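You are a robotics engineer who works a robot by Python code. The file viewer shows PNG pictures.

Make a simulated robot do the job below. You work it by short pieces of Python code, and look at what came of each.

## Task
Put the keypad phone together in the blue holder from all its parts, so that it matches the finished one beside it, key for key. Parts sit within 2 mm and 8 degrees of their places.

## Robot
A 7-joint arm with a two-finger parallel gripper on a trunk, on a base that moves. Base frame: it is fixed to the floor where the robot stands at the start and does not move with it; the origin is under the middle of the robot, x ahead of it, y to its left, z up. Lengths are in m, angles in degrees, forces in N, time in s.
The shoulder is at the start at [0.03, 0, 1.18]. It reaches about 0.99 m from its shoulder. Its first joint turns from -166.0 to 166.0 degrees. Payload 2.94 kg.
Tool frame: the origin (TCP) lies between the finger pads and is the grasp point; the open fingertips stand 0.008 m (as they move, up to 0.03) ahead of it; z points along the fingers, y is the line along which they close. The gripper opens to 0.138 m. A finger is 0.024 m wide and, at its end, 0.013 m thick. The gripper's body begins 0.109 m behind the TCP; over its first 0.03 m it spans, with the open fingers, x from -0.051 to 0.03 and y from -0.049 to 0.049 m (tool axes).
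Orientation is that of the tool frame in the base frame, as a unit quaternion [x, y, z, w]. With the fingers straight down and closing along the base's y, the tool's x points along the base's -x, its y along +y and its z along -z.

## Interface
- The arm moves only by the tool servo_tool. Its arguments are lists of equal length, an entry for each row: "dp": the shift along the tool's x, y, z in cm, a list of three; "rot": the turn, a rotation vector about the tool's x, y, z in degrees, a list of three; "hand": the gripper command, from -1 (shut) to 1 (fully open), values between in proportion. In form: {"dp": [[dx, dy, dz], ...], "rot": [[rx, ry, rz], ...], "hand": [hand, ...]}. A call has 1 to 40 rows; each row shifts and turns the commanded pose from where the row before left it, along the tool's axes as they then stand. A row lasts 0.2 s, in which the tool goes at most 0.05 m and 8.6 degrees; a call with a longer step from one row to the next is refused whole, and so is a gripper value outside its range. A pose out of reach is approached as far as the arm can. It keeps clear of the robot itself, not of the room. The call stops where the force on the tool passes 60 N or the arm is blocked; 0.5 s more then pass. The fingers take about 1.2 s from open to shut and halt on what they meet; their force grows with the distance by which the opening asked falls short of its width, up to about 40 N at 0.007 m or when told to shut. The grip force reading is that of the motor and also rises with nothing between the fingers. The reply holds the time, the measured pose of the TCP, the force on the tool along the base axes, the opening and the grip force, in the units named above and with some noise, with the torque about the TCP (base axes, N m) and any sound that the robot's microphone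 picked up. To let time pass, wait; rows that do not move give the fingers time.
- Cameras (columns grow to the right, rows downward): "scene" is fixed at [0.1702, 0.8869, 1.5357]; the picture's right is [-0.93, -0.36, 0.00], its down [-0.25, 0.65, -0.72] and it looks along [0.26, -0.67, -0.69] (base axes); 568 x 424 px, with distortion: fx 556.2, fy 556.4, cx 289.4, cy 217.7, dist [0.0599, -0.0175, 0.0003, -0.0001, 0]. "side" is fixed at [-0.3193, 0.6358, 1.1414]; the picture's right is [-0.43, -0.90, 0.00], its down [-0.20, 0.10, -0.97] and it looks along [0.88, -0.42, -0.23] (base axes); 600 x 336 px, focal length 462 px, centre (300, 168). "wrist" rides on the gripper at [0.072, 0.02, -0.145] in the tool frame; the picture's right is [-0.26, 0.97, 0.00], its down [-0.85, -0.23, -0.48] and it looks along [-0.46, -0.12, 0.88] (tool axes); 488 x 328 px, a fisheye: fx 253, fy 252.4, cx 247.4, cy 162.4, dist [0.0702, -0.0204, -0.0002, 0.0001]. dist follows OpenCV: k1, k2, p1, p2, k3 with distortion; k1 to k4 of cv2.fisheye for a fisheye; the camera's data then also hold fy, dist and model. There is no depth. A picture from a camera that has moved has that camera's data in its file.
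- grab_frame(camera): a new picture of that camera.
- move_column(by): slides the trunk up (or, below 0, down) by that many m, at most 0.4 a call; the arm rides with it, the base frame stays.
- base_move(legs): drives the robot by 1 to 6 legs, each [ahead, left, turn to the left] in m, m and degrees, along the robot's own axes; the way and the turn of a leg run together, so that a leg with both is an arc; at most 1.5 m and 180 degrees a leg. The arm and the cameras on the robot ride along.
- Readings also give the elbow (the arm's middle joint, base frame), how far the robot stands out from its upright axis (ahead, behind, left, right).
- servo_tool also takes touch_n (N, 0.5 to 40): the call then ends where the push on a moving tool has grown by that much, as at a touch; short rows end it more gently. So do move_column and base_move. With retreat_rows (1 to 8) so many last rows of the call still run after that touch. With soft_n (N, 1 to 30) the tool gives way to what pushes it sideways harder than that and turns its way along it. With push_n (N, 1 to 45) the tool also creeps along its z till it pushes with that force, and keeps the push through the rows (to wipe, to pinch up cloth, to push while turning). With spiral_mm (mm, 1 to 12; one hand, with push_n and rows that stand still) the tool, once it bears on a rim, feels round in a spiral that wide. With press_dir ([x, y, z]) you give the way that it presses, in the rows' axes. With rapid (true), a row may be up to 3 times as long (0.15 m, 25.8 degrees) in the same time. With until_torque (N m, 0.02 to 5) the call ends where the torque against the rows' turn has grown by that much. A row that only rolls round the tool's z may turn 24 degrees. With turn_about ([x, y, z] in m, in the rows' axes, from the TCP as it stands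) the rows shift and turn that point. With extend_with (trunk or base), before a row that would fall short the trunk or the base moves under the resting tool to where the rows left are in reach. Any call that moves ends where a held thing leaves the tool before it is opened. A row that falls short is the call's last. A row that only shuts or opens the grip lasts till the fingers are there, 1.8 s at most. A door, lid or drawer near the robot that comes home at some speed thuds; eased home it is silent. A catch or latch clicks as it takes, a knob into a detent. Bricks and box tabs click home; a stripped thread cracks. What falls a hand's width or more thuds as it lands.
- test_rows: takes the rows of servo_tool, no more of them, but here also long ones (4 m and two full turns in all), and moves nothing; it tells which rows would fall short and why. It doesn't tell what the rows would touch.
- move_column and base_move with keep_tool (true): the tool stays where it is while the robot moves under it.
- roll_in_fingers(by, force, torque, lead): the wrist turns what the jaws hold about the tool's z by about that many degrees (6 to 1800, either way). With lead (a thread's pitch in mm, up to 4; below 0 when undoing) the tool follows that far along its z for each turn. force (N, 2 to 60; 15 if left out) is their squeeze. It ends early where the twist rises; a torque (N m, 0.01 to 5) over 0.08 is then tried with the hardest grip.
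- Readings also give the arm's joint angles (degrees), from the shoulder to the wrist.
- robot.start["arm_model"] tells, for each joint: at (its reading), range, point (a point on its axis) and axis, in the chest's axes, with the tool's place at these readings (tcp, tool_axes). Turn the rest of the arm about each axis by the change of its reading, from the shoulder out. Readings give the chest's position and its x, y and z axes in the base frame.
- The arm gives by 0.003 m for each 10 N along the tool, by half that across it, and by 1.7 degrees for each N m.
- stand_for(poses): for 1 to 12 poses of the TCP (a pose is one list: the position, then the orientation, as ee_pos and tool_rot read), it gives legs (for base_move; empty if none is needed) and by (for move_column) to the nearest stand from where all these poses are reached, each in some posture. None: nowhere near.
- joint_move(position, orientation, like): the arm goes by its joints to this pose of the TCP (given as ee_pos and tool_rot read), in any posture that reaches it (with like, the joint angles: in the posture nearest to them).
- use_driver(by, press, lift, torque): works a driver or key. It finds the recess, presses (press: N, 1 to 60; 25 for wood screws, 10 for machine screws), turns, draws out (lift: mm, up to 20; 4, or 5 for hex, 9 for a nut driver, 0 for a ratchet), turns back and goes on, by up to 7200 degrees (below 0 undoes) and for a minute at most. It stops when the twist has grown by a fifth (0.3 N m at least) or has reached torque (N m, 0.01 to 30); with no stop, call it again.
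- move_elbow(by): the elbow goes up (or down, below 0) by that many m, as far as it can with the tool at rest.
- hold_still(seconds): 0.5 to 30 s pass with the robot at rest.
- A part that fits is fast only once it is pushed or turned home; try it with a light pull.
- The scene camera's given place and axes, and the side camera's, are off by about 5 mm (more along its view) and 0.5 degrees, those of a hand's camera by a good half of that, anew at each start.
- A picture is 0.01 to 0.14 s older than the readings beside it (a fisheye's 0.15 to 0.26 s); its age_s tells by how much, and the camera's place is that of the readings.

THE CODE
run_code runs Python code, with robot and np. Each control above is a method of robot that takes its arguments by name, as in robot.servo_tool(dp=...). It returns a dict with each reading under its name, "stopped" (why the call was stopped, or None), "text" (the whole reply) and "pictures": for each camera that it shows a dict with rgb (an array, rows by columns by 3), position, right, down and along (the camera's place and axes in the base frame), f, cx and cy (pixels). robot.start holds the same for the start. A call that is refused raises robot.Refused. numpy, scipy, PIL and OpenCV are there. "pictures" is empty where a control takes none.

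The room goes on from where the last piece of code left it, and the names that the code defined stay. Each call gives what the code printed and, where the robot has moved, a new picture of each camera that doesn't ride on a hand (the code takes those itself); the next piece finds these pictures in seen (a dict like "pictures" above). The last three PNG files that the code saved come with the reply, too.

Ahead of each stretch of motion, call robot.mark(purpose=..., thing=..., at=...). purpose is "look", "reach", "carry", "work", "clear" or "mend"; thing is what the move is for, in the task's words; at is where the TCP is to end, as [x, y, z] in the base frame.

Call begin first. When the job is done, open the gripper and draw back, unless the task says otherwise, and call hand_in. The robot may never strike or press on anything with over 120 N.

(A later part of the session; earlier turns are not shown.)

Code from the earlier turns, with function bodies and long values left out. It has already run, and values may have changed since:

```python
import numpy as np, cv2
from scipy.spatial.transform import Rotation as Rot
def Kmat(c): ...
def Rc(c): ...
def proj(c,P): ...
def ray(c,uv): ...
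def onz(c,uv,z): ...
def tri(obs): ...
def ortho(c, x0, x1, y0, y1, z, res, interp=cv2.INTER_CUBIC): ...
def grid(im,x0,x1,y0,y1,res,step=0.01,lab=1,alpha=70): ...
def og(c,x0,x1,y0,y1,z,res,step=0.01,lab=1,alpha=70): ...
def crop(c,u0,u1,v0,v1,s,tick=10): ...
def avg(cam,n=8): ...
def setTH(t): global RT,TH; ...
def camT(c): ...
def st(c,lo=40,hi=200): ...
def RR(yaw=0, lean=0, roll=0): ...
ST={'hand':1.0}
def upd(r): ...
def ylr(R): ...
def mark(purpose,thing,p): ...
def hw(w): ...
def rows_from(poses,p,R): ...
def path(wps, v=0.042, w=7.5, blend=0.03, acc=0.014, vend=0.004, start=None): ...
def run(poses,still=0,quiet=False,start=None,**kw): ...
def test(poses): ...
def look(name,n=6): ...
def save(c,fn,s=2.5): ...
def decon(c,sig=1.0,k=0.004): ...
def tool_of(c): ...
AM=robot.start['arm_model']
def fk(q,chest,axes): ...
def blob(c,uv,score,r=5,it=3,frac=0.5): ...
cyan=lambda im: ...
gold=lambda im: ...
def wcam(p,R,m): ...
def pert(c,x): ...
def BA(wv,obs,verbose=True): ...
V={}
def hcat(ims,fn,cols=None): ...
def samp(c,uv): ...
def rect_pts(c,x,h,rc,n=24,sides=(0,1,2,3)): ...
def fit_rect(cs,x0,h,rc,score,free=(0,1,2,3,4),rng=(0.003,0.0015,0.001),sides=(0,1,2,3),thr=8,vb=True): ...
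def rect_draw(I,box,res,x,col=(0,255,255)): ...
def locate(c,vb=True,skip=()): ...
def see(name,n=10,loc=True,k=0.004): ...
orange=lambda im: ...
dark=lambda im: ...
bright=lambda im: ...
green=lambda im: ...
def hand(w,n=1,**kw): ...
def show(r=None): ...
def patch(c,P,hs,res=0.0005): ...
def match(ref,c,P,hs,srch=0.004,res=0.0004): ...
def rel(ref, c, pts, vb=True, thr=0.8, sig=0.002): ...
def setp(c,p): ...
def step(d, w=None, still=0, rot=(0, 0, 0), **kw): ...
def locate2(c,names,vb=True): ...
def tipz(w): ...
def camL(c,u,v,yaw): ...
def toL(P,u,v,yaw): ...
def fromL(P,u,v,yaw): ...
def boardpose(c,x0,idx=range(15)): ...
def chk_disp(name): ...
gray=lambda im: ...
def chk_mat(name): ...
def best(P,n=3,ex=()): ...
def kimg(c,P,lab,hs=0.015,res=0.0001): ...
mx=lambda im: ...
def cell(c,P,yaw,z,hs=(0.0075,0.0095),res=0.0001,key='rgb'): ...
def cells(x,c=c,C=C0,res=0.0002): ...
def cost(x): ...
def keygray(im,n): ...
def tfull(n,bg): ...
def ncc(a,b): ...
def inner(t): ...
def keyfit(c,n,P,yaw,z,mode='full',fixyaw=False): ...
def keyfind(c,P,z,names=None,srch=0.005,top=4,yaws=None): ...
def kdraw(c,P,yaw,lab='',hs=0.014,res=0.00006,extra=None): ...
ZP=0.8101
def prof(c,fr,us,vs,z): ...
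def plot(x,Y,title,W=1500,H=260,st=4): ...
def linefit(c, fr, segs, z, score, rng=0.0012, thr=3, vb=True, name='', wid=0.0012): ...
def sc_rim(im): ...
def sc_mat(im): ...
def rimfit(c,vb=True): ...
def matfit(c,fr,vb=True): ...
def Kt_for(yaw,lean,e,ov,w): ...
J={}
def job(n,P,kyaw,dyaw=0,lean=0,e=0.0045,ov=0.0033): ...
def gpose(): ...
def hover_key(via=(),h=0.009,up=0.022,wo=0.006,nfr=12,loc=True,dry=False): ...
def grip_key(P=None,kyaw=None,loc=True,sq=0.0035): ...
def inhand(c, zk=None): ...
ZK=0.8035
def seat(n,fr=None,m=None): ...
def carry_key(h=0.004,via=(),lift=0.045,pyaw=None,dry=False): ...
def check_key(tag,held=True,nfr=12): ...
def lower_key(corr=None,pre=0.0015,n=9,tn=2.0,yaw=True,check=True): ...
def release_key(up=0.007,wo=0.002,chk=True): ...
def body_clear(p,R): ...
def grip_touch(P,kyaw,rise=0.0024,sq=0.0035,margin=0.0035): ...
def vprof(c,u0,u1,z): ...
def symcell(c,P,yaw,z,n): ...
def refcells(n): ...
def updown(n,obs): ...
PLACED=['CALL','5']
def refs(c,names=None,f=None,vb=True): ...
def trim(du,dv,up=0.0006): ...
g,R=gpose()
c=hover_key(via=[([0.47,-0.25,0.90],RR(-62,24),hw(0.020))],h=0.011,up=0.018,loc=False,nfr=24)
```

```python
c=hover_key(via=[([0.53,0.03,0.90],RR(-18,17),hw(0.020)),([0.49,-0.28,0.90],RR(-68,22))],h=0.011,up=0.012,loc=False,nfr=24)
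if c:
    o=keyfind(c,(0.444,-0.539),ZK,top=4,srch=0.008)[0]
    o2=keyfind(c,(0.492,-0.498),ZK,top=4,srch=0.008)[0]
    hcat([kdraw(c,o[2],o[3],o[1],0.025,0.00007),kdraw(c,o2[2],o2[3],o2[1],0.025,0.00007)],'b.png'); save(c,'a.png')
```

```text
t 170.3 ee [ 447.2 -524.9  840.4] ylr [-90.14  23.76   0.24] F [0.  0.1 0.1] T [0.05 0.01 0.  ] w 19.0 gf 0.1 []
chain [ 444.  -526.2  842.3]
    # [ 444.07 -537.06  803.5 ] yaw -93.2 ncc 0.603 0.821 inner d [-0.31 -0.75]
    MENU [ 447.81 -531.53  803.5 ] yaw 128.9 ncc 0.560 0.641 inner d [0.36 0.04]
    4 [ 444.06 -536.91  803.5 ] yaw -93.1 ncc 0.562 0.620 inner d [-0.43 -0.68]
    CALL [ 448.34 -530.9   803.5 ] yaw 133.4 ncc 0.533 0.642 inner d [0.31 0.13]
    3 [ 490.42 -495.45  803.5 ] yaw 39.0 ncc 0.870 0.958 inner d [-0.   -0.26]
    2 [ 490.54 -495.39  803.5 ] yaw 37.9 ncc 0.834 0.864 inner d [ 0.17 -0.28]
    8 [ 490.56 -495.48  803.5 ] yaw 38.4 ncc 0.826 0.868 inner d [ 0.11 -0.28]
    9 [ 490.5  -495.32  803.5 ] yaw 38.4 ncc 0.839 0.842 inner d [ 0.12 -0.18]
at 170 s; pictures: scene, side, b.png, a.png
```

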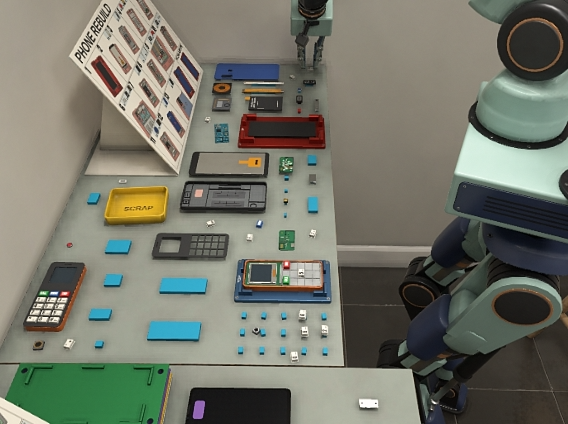

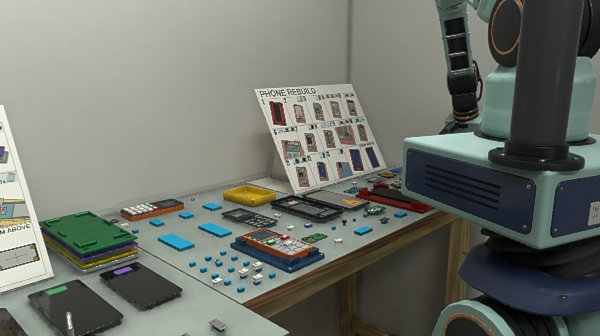

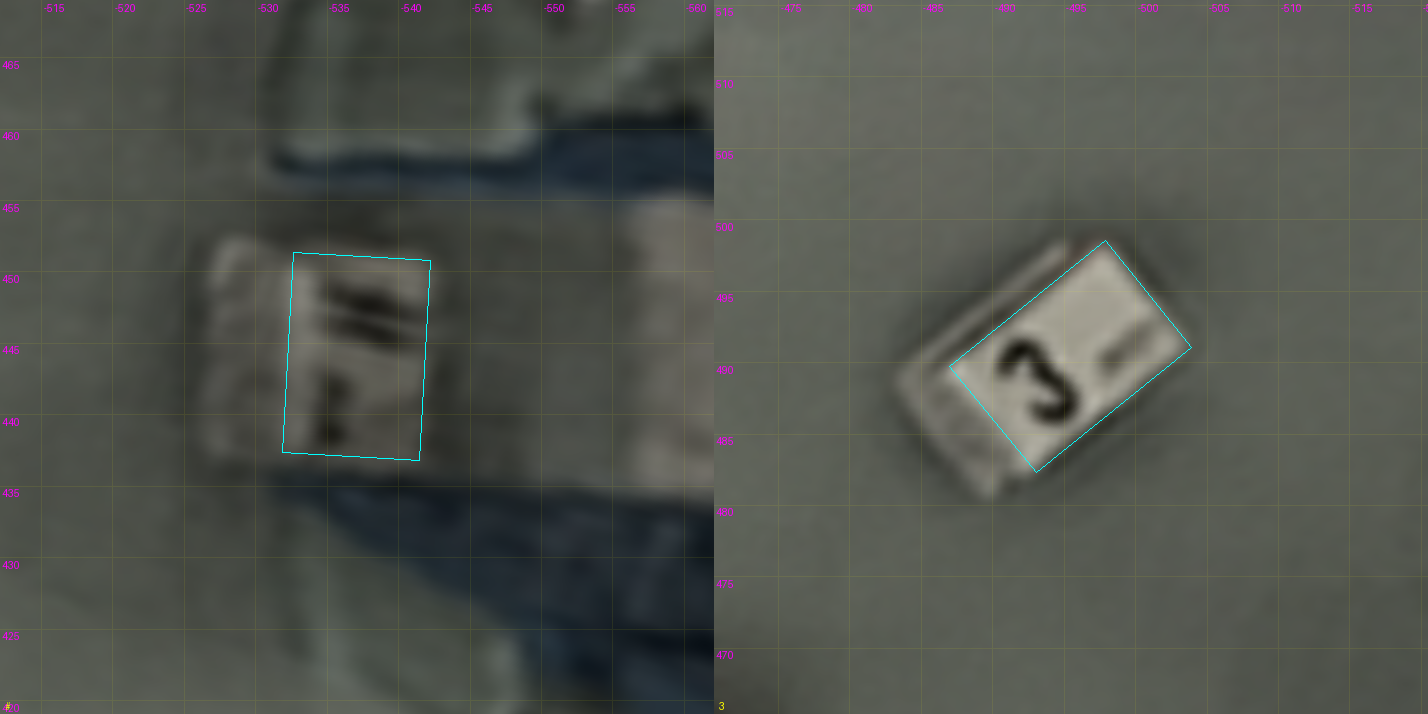

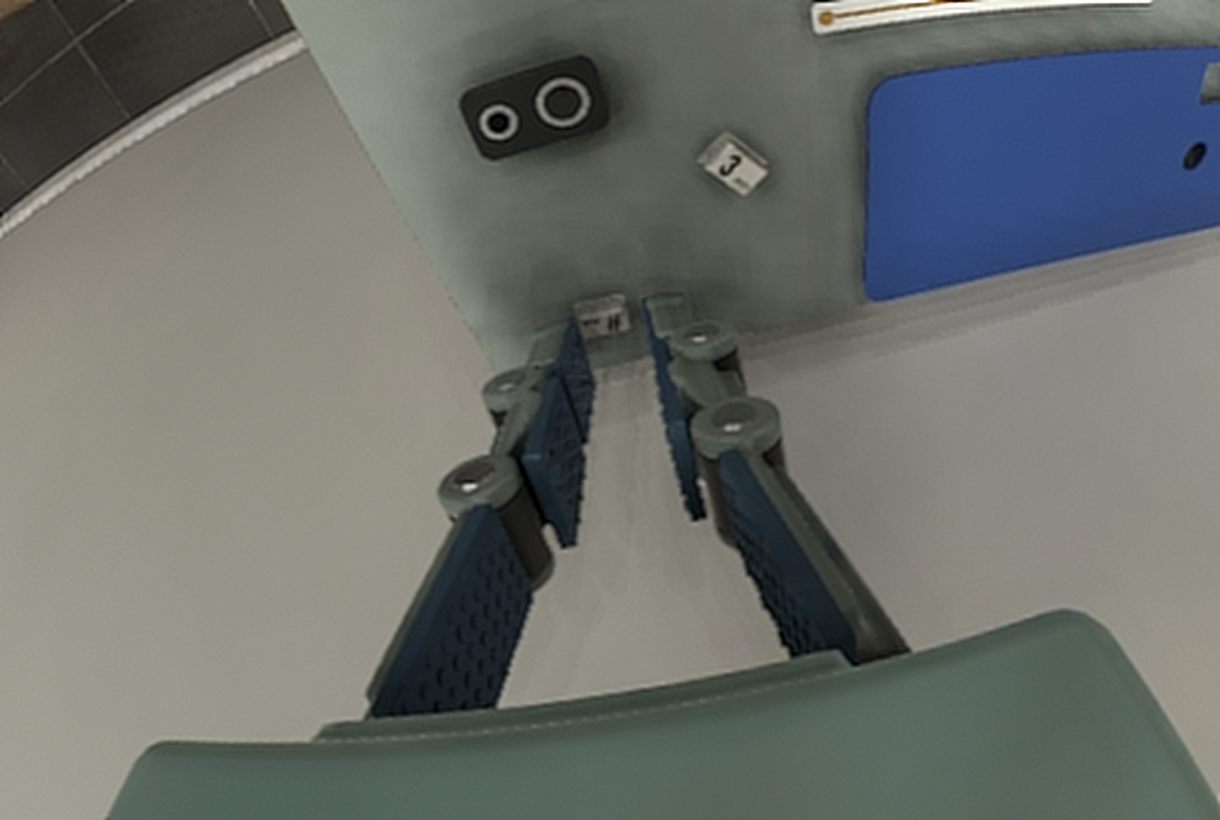

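```python
def wristdist(q4):
    a=np.array(AM['axis'][3]); p=np.array(AM['point'][3]); w=np.array(AM['point'][5])
    return np.linalg.norm(Rot.from_rotvec(a/np.linalg.norm(a)*np.radians(q4-AM['at'][3])).apply(w-p)+p-np.array(AM['point'][1]))
print([(q,round(wristdist(q),3)) for q in (20,30,40,135,140,144,147)])
SHD=RT@(np.array(ST['r']['chest position'])+[0.03,0,0]); print(SHD)
def wd(p,R,dz=0): return np.linalg.norm(p-R[:,2]*0.272-SHD-[0,0,dz])
for lean in (16,18,20,24):
    job('#',(0.444,-0.5376,ZK),-92,lean=lean,e=0.0035,ov=0.0046); g,R=gpose(); S,y=seat('#'); R2=RR(y,lean); tg=S-R2@J['Kt']
    print(lean,body_clear(g,R),[round(wd(tg+[0,0,h],R2),3) for h in (0,0.022)],[round(wd(tg+[0,0,h],R2,0.05),3) for h in (0,0.022)])
```

```text
[(20, np.float64(0.711)), (30, np.float64(0.704)), (40, np.float64(0.691)), (135, np.float64(0.335)), (140, np.float64(0.307)), (144, np.float64(0.285)), (147, np.float64(0.267))]
[0.12649545 0.04033313 1.1815    ]
16 body max u 496 min v -558 min z 928 [np.float64(0.274), np.float64(0.27)] [np.float64(0.29), np.float64(0.282)]
18 body max u 496 min v -553 min z 926 [np.float64(0.266), np.float64(0.261)] [np.float64(0.283), np.float64(0.275)]
20 body max u 496 min v -547 min z 923 [np.float64(0.258), np.float64(0.253)] [np.float64(0.276), np.float64(0.267)]
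24 body max u 497 min v -537 min z 919 [np.float64(0.244), np.float64(0.238)] [np.float64(0.264), np.float64(0.254)]
at 170 s; pictures: none, as the robot has not moved
```

```python
import inspect
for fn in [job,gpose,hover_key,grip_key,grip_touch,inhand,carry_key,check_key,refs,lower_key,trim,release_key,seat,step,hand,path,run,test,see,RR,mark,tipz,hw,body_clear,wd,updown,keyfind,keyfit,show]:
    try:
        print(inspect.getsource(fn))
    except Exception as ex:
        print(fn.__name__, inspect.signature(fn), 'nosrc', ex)
print(ST['p'],ylr(ST['R']),ST['hand'],J)
```

```text
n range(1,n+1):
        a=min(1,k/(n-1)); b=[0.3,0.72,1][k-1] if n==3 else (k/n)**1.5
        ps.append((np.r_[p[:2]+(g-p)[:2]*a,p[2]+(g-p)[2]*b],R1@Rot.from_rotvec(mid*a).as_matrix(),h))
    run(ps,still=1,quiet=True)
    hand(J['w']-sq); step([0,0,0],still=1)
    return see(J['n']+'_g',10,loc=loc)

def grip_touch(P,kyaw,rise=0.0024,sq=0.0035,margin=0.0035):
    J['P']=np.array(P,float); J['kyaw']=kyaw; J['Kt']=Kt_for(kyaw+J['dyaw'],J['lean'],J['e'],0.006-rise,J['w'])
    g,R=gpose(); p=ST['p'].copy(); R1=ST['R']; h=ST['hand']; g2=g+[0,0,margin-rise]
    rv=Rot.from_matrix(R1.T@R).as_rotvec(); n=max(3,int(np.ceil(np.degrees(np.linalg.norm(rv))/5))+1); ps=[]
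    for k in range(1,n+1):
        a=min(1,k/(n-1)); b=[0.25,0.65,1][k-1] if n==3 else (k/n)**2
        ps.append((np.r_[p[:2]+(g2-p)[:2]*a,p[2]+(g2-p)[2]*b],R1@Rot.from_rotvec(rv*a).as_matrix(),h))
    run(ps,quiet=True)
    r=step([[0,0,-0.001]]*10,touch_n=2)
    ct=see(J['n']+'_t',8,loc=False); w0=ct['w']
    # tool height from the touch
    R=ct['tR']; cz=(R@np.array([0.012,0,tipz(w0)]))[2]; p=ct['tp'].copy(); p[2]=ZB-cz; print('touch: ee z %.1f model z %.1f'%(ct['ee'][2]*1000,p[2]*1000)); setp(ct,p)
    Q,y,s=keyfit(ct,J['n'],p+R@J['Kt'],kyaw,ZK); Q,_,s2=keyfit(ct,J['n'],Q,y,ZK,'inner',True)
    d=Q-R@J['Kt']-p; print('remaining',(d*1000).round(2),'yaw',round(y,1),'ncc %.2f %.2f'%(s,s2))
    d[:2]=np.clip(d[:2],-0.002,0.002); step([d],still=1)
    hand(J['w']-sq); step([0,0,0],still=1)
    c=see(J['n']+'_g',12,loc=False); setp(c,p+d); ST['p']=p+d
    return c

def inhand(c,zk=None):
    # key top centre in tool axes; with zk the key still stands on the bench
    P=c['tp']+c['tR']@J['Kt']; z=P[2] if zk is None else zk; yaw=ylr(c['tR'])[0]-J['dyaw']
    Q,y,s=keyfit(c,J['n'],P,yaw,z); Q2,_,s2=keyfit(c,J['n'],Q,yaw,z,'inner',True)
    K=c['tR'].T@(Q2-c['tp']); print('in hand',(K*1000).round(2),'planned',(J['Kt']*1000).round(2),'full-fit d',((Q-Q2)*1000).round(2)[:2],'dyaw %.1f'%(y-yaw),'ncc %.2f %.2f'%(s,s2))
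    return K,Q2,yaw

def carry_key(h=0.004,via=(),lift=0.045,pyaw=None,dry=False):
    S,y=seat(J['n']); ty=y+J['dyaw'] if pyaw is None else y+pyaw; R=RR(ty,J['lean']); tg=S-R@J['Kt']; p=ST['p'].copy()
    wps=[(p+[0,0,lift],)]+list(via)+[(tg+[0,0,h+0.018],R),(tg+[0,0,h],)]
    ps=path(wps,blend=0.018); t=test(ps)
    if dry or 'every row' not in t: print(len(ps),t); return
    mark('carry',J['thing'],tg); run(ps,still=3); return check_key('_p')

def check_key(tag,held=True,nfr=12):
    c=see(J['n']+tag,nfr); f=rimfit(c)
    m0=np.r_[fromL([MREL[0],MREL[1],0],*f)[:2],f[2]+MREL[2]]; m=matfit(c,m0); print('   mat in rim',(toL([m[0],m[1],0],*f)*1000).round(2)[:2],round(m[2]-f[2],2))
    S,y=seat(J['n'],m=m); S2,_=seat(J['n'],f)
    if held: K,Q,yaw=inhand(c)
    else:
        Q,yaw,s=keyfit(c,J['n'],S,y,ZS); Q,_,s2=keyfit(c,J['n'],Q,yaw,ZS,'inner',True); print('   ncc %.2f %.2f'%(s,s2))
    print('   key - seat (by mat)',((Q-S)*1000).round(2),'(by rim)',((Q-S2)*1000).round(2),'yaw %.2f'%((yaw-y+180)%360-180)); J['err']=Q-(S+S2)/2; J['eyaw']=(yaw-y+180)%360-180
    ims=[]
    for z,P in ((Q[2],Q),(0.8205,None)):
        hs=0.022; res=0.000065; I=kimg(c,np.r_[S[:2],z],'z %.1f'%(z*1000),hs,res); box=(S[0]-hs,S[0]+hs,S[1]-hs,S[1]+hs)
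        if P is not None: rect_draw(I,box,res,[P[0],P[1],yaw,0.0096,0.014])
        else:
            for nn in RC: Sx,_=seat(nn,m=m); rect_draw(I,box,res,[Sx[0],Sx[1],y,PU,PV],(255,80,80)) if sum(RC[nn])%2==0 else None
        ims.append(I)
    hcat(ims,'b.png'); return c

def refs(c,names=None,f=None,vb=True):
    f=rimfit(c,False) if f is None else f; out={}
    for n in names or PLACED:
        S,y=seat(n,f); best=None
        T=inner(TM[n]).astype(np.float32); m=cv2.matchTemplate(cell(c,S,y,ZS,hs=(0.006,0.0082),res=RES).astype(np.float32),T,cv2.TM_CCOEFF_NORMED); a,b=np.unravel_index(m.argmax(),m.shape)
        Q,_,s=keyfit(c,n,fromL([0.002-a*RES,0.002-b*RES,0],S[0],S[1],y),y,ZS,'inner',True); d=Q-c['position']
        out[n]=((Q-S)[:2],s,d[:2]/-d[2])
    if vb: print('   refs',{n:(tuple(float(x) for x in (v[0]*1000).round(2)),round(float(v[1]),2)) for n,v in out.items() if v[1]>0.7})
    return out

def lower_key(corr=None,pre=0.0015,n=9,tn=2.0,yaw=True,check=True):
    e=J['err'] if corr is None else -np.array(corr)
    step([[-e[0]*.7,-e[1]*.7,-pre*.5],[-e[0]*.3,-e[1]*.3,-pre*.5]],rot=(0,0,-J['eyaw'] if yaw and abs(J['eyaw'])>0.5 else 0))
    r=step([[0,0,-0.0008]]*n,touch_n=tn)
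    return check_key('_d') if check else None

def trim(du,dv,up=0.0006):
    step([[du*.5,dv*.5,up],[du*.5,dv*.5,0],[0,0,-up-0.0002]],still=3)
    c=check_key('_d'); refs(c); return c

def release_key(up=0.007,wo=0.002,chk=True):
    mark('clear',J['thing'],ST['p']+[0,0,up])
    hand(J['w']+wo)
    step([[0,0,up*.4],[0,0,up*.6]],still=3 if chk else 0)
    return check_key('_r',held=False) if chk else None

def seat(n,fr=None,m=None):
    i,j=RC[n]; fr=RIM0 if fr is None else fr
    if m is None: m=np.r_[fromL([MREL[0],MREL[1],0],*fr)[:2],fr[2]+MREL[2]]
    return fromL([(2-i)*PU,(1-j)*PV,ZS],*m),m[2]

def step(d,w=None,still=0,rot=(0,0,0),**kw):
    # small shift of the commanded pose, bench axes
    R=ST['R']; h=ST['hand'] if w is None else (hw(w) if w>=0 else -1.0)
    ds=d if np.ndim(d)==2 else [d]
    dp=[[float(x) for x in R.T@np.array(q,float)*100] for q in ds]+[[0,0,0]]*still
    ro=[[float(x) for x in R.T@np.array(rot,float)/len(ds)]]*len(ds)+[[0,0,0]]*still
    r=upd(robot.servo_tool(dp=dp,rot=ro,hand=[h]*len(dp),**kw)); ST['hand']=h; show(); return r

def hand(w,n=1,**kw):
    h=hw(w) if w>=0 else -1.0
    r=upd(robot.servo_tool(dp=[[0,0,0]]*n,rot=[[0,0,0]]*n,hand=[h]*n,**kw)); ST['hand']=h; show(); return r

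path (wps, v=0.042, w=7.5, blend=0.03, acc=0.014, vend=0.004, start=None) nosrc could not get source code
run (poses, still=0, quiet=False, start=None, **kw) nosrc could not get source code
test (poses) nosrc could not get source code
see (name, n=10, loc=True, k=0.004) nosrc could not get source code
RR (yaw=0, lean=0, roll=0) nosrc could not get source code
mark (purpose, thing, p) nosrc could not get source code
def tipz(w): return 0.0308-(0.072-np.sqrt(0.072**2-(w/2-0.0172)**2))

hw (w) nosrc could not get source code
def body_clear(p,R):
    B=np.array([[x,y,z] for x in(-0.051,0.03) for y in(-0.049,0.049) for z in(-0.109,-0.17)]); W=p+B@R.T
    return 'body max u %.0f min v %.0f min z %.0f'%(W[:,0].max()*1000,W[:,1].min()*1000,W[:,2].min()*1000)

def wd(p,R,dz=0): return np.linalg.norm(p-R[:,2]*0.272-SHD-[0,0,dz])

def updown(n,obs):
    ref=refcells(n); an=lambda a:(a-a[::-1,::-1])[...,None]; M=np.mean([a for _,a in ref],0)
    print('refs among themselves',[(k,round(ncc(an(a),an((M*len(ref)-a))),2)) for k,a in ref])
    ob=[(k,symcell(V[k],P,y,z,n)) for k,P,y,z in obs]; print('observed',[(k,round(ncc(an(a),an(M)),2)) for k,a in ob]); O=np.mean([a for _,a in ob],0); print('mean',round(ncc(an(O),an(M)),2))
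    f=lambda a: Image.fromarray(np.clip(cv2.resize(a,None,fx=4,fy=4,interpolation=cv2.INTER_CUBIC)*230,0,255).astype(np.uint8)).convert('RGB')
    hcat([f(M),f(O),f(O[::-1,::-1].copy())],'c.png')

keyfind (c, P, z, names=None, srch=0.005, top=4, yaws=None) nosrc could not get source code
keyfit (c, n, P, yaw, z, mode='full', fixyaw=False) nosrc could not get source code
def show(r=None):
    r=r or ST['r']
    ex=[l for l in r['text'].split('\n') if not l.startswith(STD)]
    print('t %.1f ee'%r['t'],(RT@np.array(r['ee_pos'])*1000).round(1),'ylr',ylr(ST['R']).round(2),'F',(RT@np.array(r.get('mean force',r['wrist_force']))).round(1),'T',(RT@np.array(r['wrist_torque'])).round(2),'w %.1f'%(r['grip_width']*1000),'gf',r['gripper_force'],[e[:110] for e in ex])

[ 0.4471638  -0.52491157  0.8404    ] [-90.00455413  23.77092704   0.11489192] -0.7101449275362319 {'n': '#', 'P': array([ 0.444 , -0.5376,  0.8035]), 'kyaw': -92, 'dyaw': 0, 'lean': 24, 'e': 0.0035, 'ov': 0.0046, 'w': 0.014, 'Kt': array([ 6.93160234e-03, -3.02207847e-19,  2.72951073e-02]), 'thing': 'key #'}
at 170 s; pictures: none, as the robot has not moved
```

```python
job('#',(0.444,-0.5376,ZK),-92,lean=18,e=0.0035,ov=0.0046)
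c=V['L_h']
Q,y,s=keyfit(c,'#',J['P'],-92,ZK); print((Q*1000).round(2),y,s, c['tp'],ST['p'])
g,R=gpose(); print(g,body_clear(g,R),wd(g,R))
kdraw(c,Q,y).save('a.png')
print(test([(g,R,ST['hand'])]))
```

```text
[ 444.06 -537.06  803.5 ] -93.24858890713047 0.6032324358164627 [ 0.4471638  -0.52491157  0.8404    ] [ 0.4471638  -0.52491157  0.8404    ]
[ 0.44404818 -0.53622019  0.83121012] body max u 496 min v -553 min z 926 0.5947350268776264
every row is in reach
at 170 s; pictures: scene, side, a.png
```

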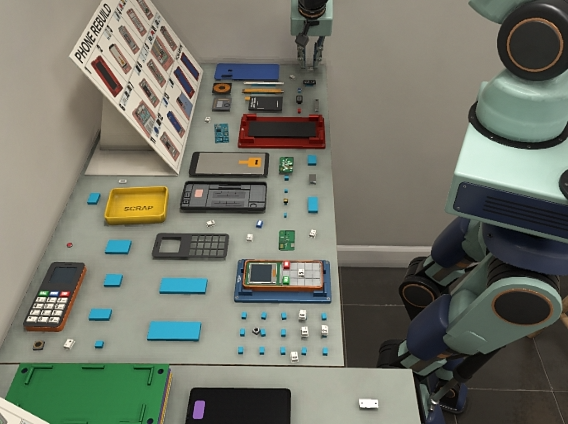

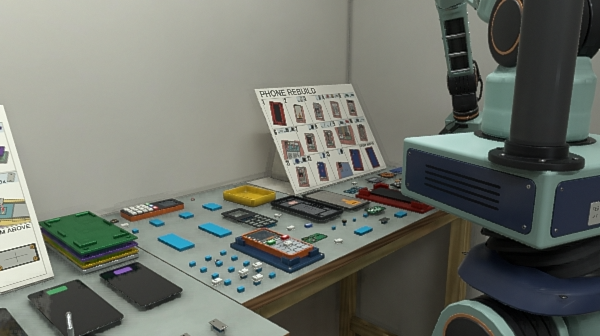

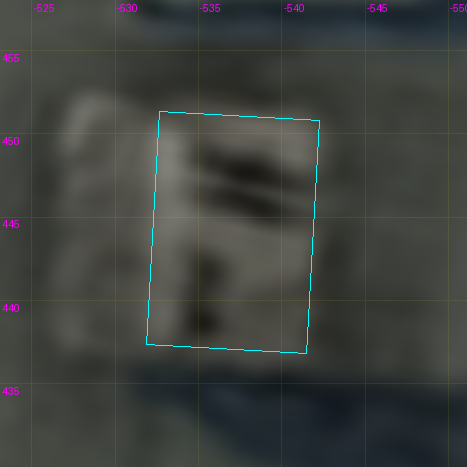

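```python
mark('reach','key #',g)
c=grip_touch((0.444,-0.5375,ZK),-93,rise=0.0015)
K,Q,yaw=inhand(c,ZK)
hcat([kdraw(V['#_t'],Q,yaw),kdraw(c,Q,yaw)],'a.png'); save(c,'b.png')
```

```text
t 173.0 ee [ 443.3 -538.2  831.7] ylr [-9.303e+01  1.811e+01  3.000e-02] F [-0.3 -0.3  1.4] T [ 0.02 -0.03 -0.01] w 19.0 gf 0.0 ['stopped in row 6: the force on the tool changed by as much as was asked; the commanded pose now lies on the ro']
touch: ee z 831.7 model z 830.2
remaining [0.1  1.78 1.09] yaw -92.5 ncc 0.61 0.87
t 173.6 ee [ 442.7 -534.3  832.6] ylr [-93.01  18.08  -0.13] F [-0.  -0.4  0.2] T [0.01 0.01 0.01] w 19.0 gf 0.1 []
t 174.4 ee [ 442.7 -533.9  832.8] ylr [-93.01  18.08  -0.13] F [-0.  -0.   0.3] T [0.   0.01 0.01] w 13.7 gf 17.8 []
t 174.9 ee [ 442.7 -533.9  832.8] ylr [-93.01  18.08  -0.13] F [-0.2  0.   0.8] T [-0.01 -0.02 -0.02] w 13.7 gf 16.9 []
in hand [ 6.45 -0.07 27.15] planned [ 7.28 -0.   26.88] full-fit d [-0.02  0.93] dyaw -0.3 ncc 0.46 0.75
at 175 s; pictures: scene, side, a.png, b.png
```

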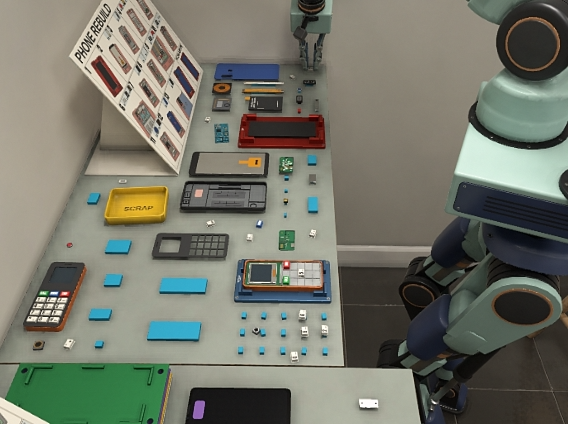

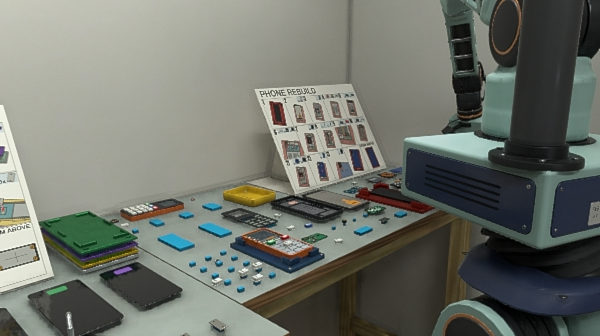

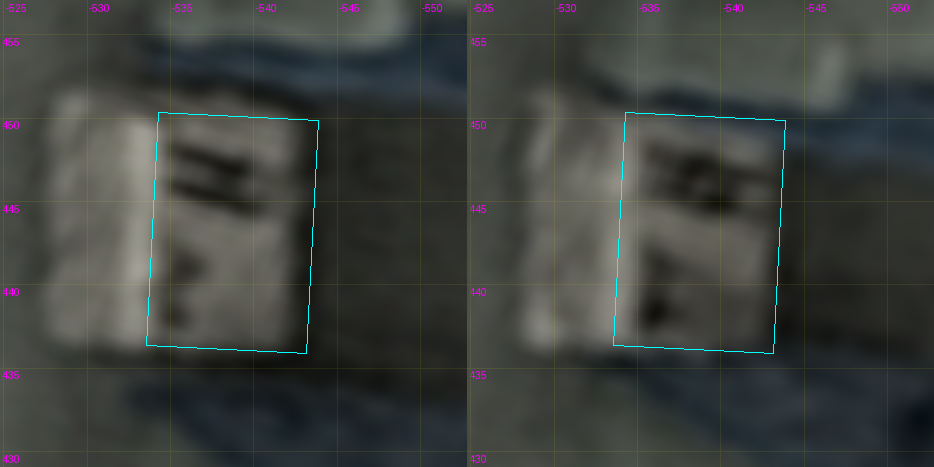

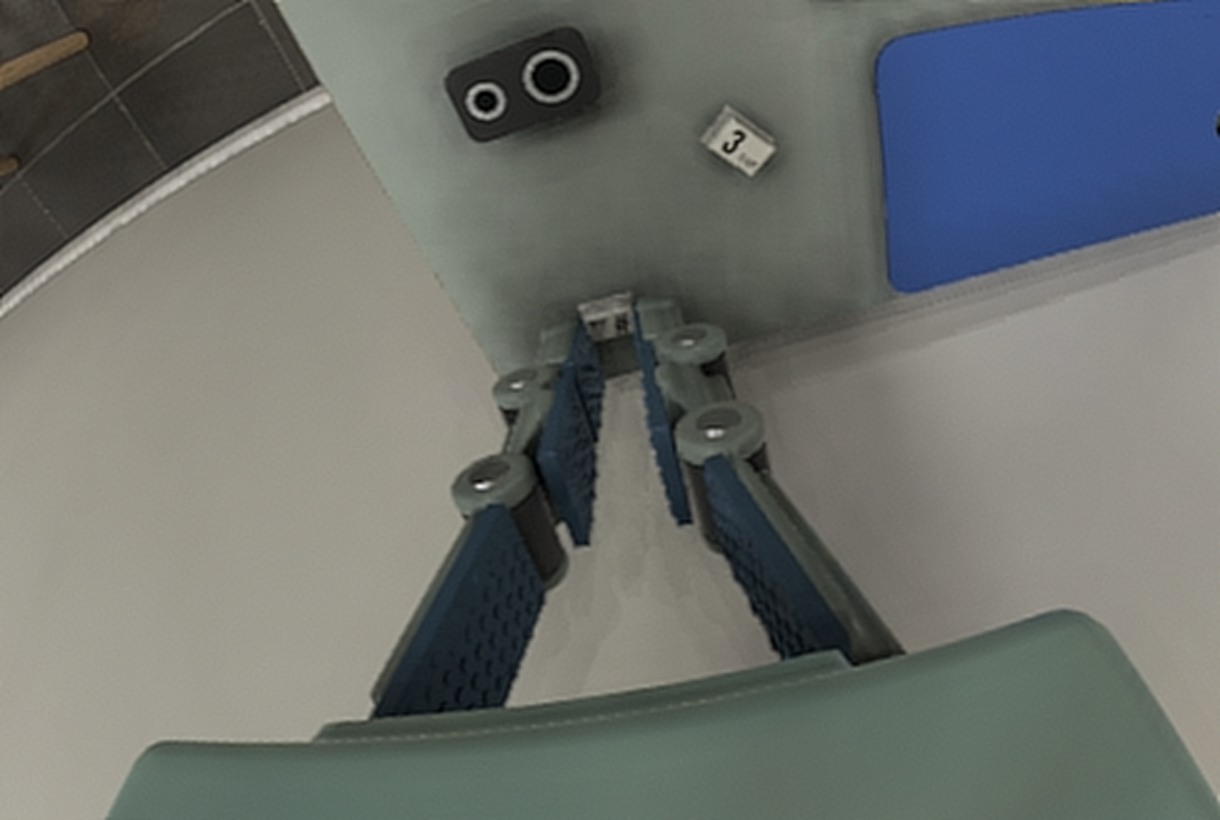

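```python
J['Kt']=K-np.array([0,0,0]); J['Kt']=K+np.array([0.0005,0,0])
S,y=seat('#'); R=RR(y,18); tg=S-R@J['Kt']
mark('carry','key #',tg)
p0=ST['p'].copy()
r=upd(robot.move_column(by=0.05)); show(); print(r['text'][:1500]); print(p0,ST['p'])
SHD=SHD+[0,0,0.05]
print(wd(tg,R),wd(tg+[0,0,0.022],R))
carry_key(h=0.004,lift=0.01,via=[((0.49,-0.28,0.90),RR(-55,14)),((0.50,0.03,0.89),RR(-15,14))],dry=True)
```

```text
t 176.1 ee [ 442.3 -533.7  881.2] ylr [-93.01  18.08  -0.13] F [ 0.1 -0.1  0. ] T [-0.02 -0.02 -0.02] w 13.7 gf 16.9 []
t: 176.1
ee_pos: [0.6006, -0.346, 0.8812]
tool_rot: [0.585, 0.796, -0.094, 0.126]
wrist_force: [0.1, -0.1, 0.0]
wrist_torque: [-0.01, -0.03, -0.02]
grip_width: 0.0137
gripper_force: 16.9
joint angles: [21.7, 62.8, -23.5, 78.8, 18.6, 27.7, 26.7]
elbow: [0.4114, -0.0567, 1.3714]
trunk travel left (down, up): [-0.452, 0.002]
robot x, y, heading: [0.0763, 0.082, -0.0]
stands out: [0.57, 0.283, 0.283, 0.453]
chest position: [0.0757, 0.0816, 1.2326]
chest axes: [[1.0, -0.001, 0.0], [0.001, 1.0, 0.0], [0.0, 0.0, 1.0]]
[ 0.44339521 -0.5364138   0.83130274] [ 0.4423067  -0.53366763  0.8812    ]
0.28269451787724126 0.2741490433819627
21 every row is in reach
at 176 s; pictures: scene, side
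```

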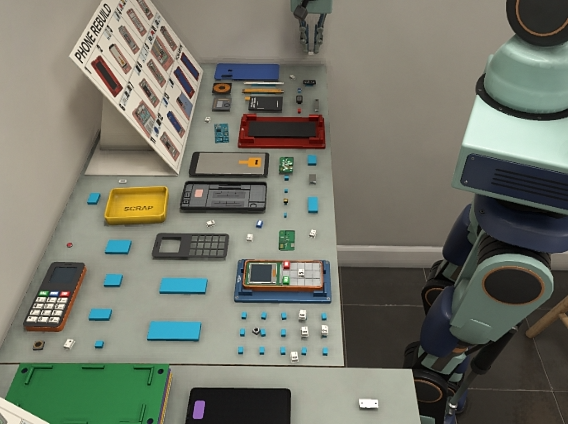

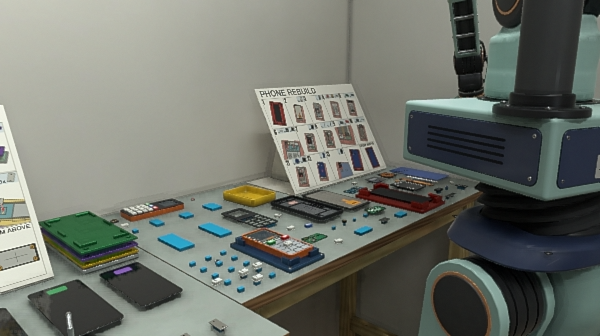

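```python
c=carry_key(h=0.005,lift=0.003,via=[((0.485,-0.28,0.885),RR(-55,15)),((0.485,0.03,0.885),RR(-15,16))])
refs(c); save(c,'a.png')
```

```text
t 181.0 ee [434.5 160.9 859. ] ylr [ 0.7  17.81  0.08] F [ 0.4  0.2 -0.2] T [-0.01  0.    0.02] w 13.7 gf 17.4 []
locate n 13 tool [435.28 158.95 858.77] -ee [ 0.82 -1.99 -0.23] ylr [ 0.62 17.92  0.1 ] medres 0.05
rim [4.9306e+02 1.7869e+02 2.6000e-01] n [(4, 0.15), (23, 0.1)]
mat [ 4.6319e+02  1.7828e+02 -1.9000e-01] n [(2, 0.0), (4, 0.04)]
   mat in rim [-29.87  -0.27] -0.46
in hand [ 6.25 -0.1  27.37] planned [ 6.95 -0.07 27.15] full-fit d [-1.31  0.06] dyaw 1.7 ncc 0.33 0.87
   key - seat (by mat) [-0.23 -2.44  5.11] (by rim) [-0.33 -2.11  5.11] yaw 0.81
   refs {}
at 181 s; pictures: scene, side, b.png, a.png
```

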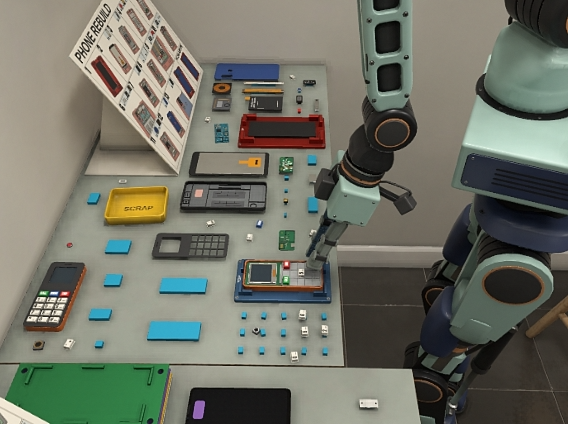

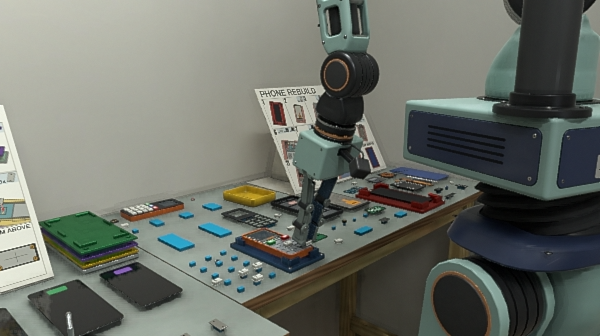

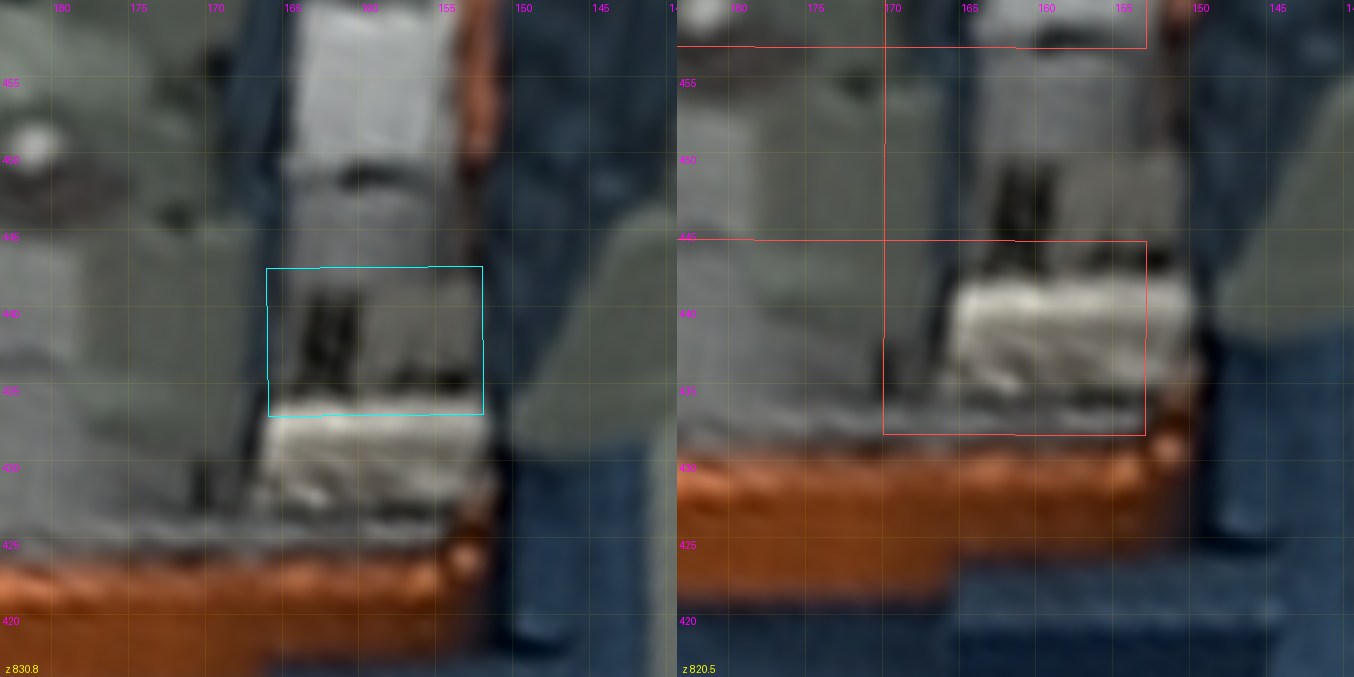

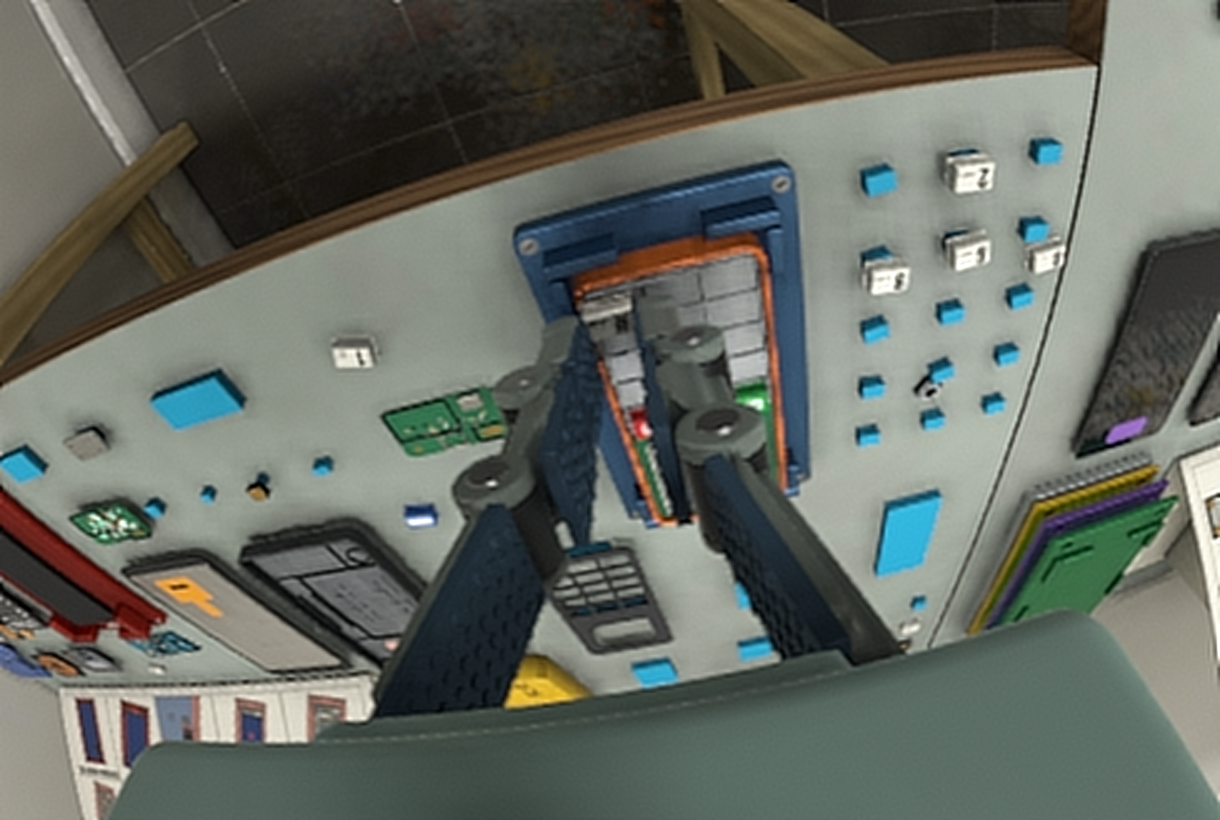

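```python
c=lower_key(corr=(0.0008,0.0022,0),pre=0.002); refs(c)
```

```text
t 181.7 ee [436.1 162.2 857.3] ylr [-0.38 18.28  0.28] F [ 0.3  0.6 -0.8] T [-0.   -0.01 -0.01] w 13.7 gf 17.1 []
t 183.1 ee [435.5 162.4 854.9] ylr [-0.38 18.28  0.28] F [ 0.4 -0.1 -1. ] T [ 0.02  0.   -0.01] w 13.7 gf 17.0 ['stopped in row 4: the force on the tool changed by as much as was asked; the commanded pose now lies on the ro']
locate n 13 tool [436.61 161.45 854.79] -ee [ 1.09 -0.91 -0.11] ylr [-0.33 18.36  0.06] medres 0.05
rim [4.9314e+02 1.7882e+02 3.2000e-01] n [(5, 0.05), (22, 0.09)]
mat [463.23 179.06   0.77] n [(2, 0.47), (2, 0.01)]
   mat in rim [-29.91   0.4 ] 0.45
in hand [ 6.28 -0.09 27.37] planned [ 6.95 -0.07 27.15] full-fit d [-1.26  0.06] dyaw 1.8 ncc 0.41 0.88
   key - seat (by mat) [ 0.97 -0.35  1.14] (by rim) [1.09 0.25 1.14] yaw -1.10
   refs {}
at 183 s; pictures: scene, side, b.png
```

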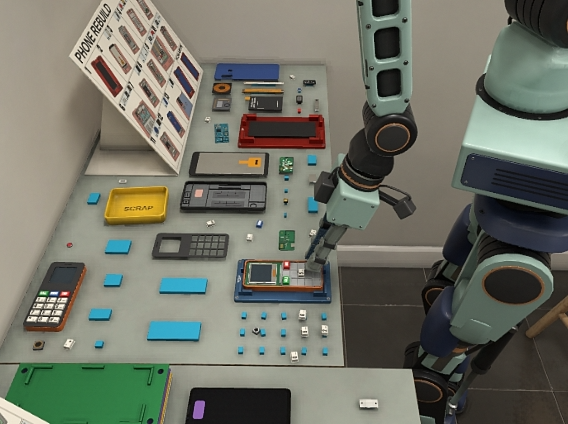

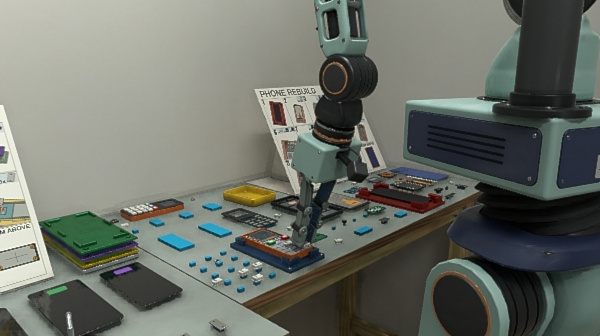

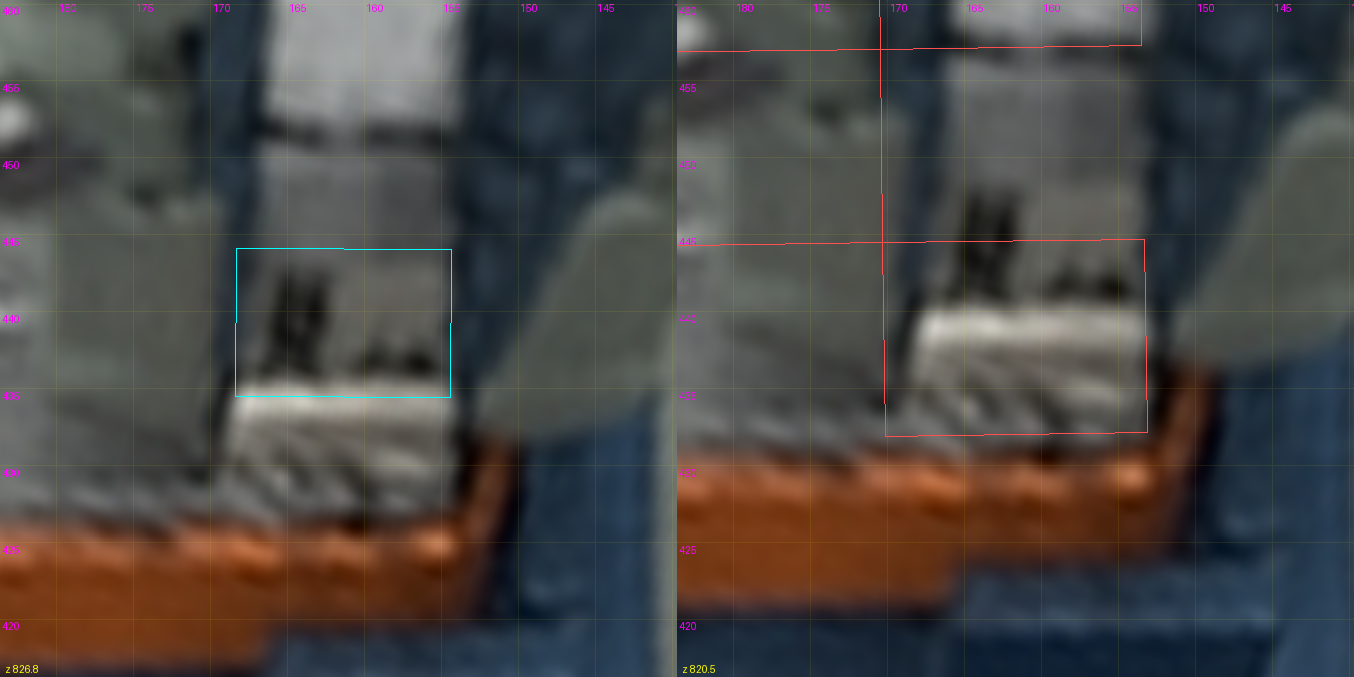

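```python
c=release_key(); refs(c,names=['#','5','END','CALL'])
```

```text
t 183.6 ee [435.5 162.4 854.9] ylr [-0.38 18.28  0.28] F [-0.  -0.2  0. ] T [-0.02  0.02  0.01] w 16.5 gf 0.0 []
t 184.7 ee [436.1 163.2 862.8] ylr [-0.38 18.28  0.28] F [-0.2  0.   0.2] T [ 0.01 -0.01  0.03] w 16.5 gf 0.1 []
locate n 13 tool [436.7  161.26 862.32] -ee [ 0.55 -1.93 -0.48] ylr [-0.3  18.36  0.07] medres 0.08
rim [4.9335e+02 1.7882e+02 3.6000e-01] n [(5, 0.06), (23, 0.1)]
mat [ 4.6331e+02  1.7845e+02 -8.0000e-02] n [(2, 0.05), (3, 0.03)]
   mat in rim [-30.04  -0.18] -0.44
   ncc 0.62 0.92
   key - seat (by mat) [1.95 0.1  0.  ] (by rim) [1.68 0.51 0.  ] yaw 2.75
   refs {'#': ((1.71, 0.46), 0.91), 'END': ((1.05, -1.82), 0.72)}
at 185 s; pictures: scene, side, b.png
```

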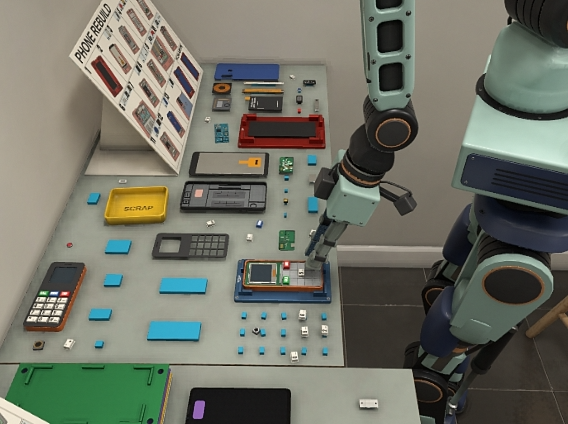

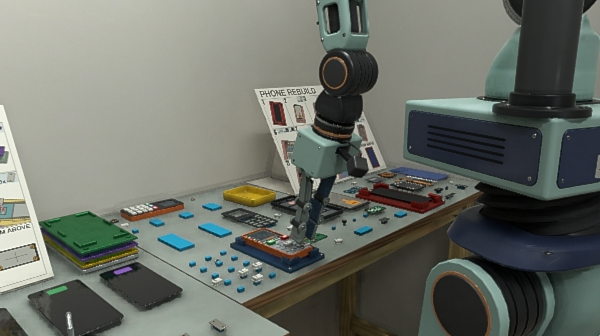

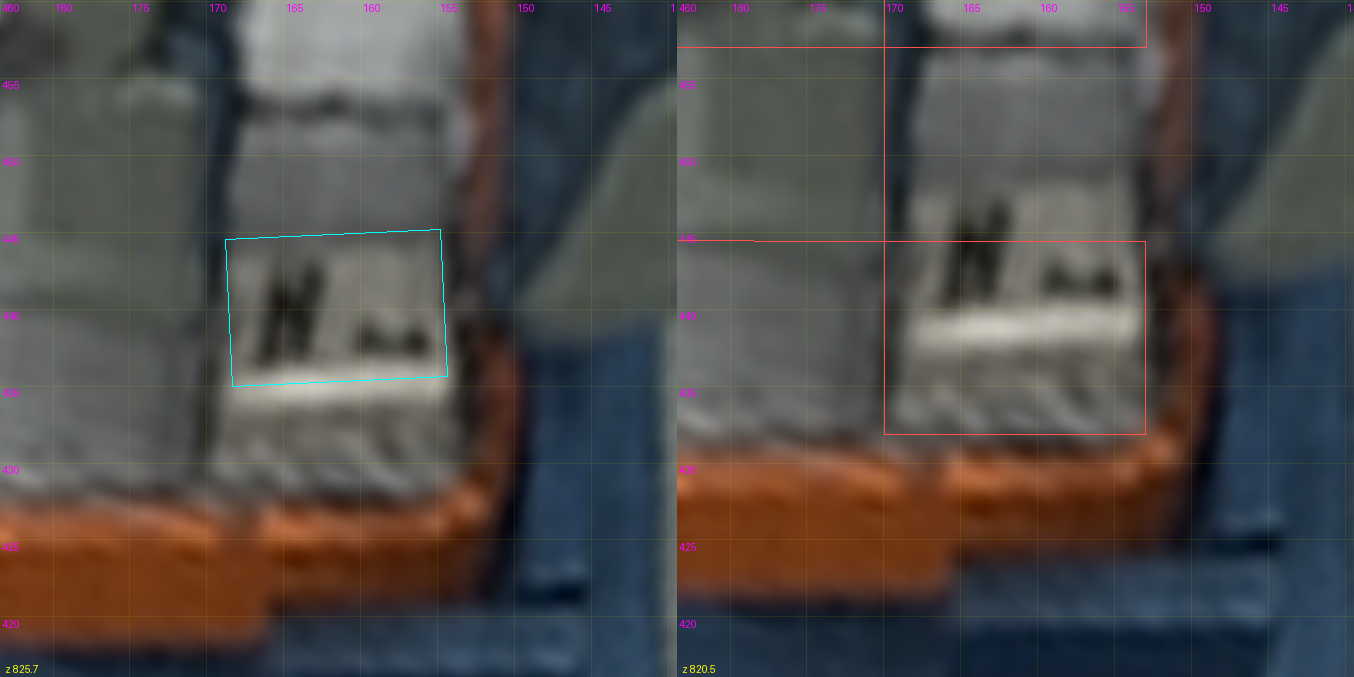

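```python
PLACED.append('#')
job('6',(0.4578,0.2844,ZP),4,dyaw=90,lean=0,e=0.007,ov=0.0035)
c=hover_key(up=0.018)
Q,y,s=keyfit(c,'6',J['P'],4,ZP); Q2,_,s2=keyfit(c,'6',Q,y,ZP,'inner',True); print(Q*1000,Q2*1000,y,s,s2)
f=rimfit(c); o=refs(c,f=f); print({k:(v[2].round(2)) for k,v in o.items()})
S,_=seat('#',f)
hcat([kdraw(c,Q2,y),kdraw(c,S,f[2],hs=0.014)],'b.png'); save(c,'a.png')
```

```text
t 188.8 ee [457.1 290.9 845.4] ylr [93.93 -0.22  0.13] F [ 0.   0.2 -0. ] T [-0.    0.04  0.01] w 16.5 gf 0.1 []
locate n 10 tool [458.44 288.73 843.79] -ee [ 1.36 -2.18 -1.61] ylr [ 9.395e+01 -9.000e-02  1.000e-01] medres 0.08
chain [457.5 289.4 845.3]
[457.6883249  284.17192066 810.1       ] [457.74801098 284.2686064  810.1       ] 5.045410911148176 0.8682646636178176 0.9448662996292114
rim [4.9315e+02 1.7919e+02 2.8000e-01] n [(4, 0.1), (13, 0.06)]
   refs {'CALL': ((0.77, 0.02), 0.93)}
{'CALL': array([ 0.27, -0.14]), '5': array([ 0.13, -0.23]), 'END': array([ 0.28, -0.34]), '#': array([-0.03, -0.34])}
at 189 s; pictures: scene, side, b.png, a.png
```

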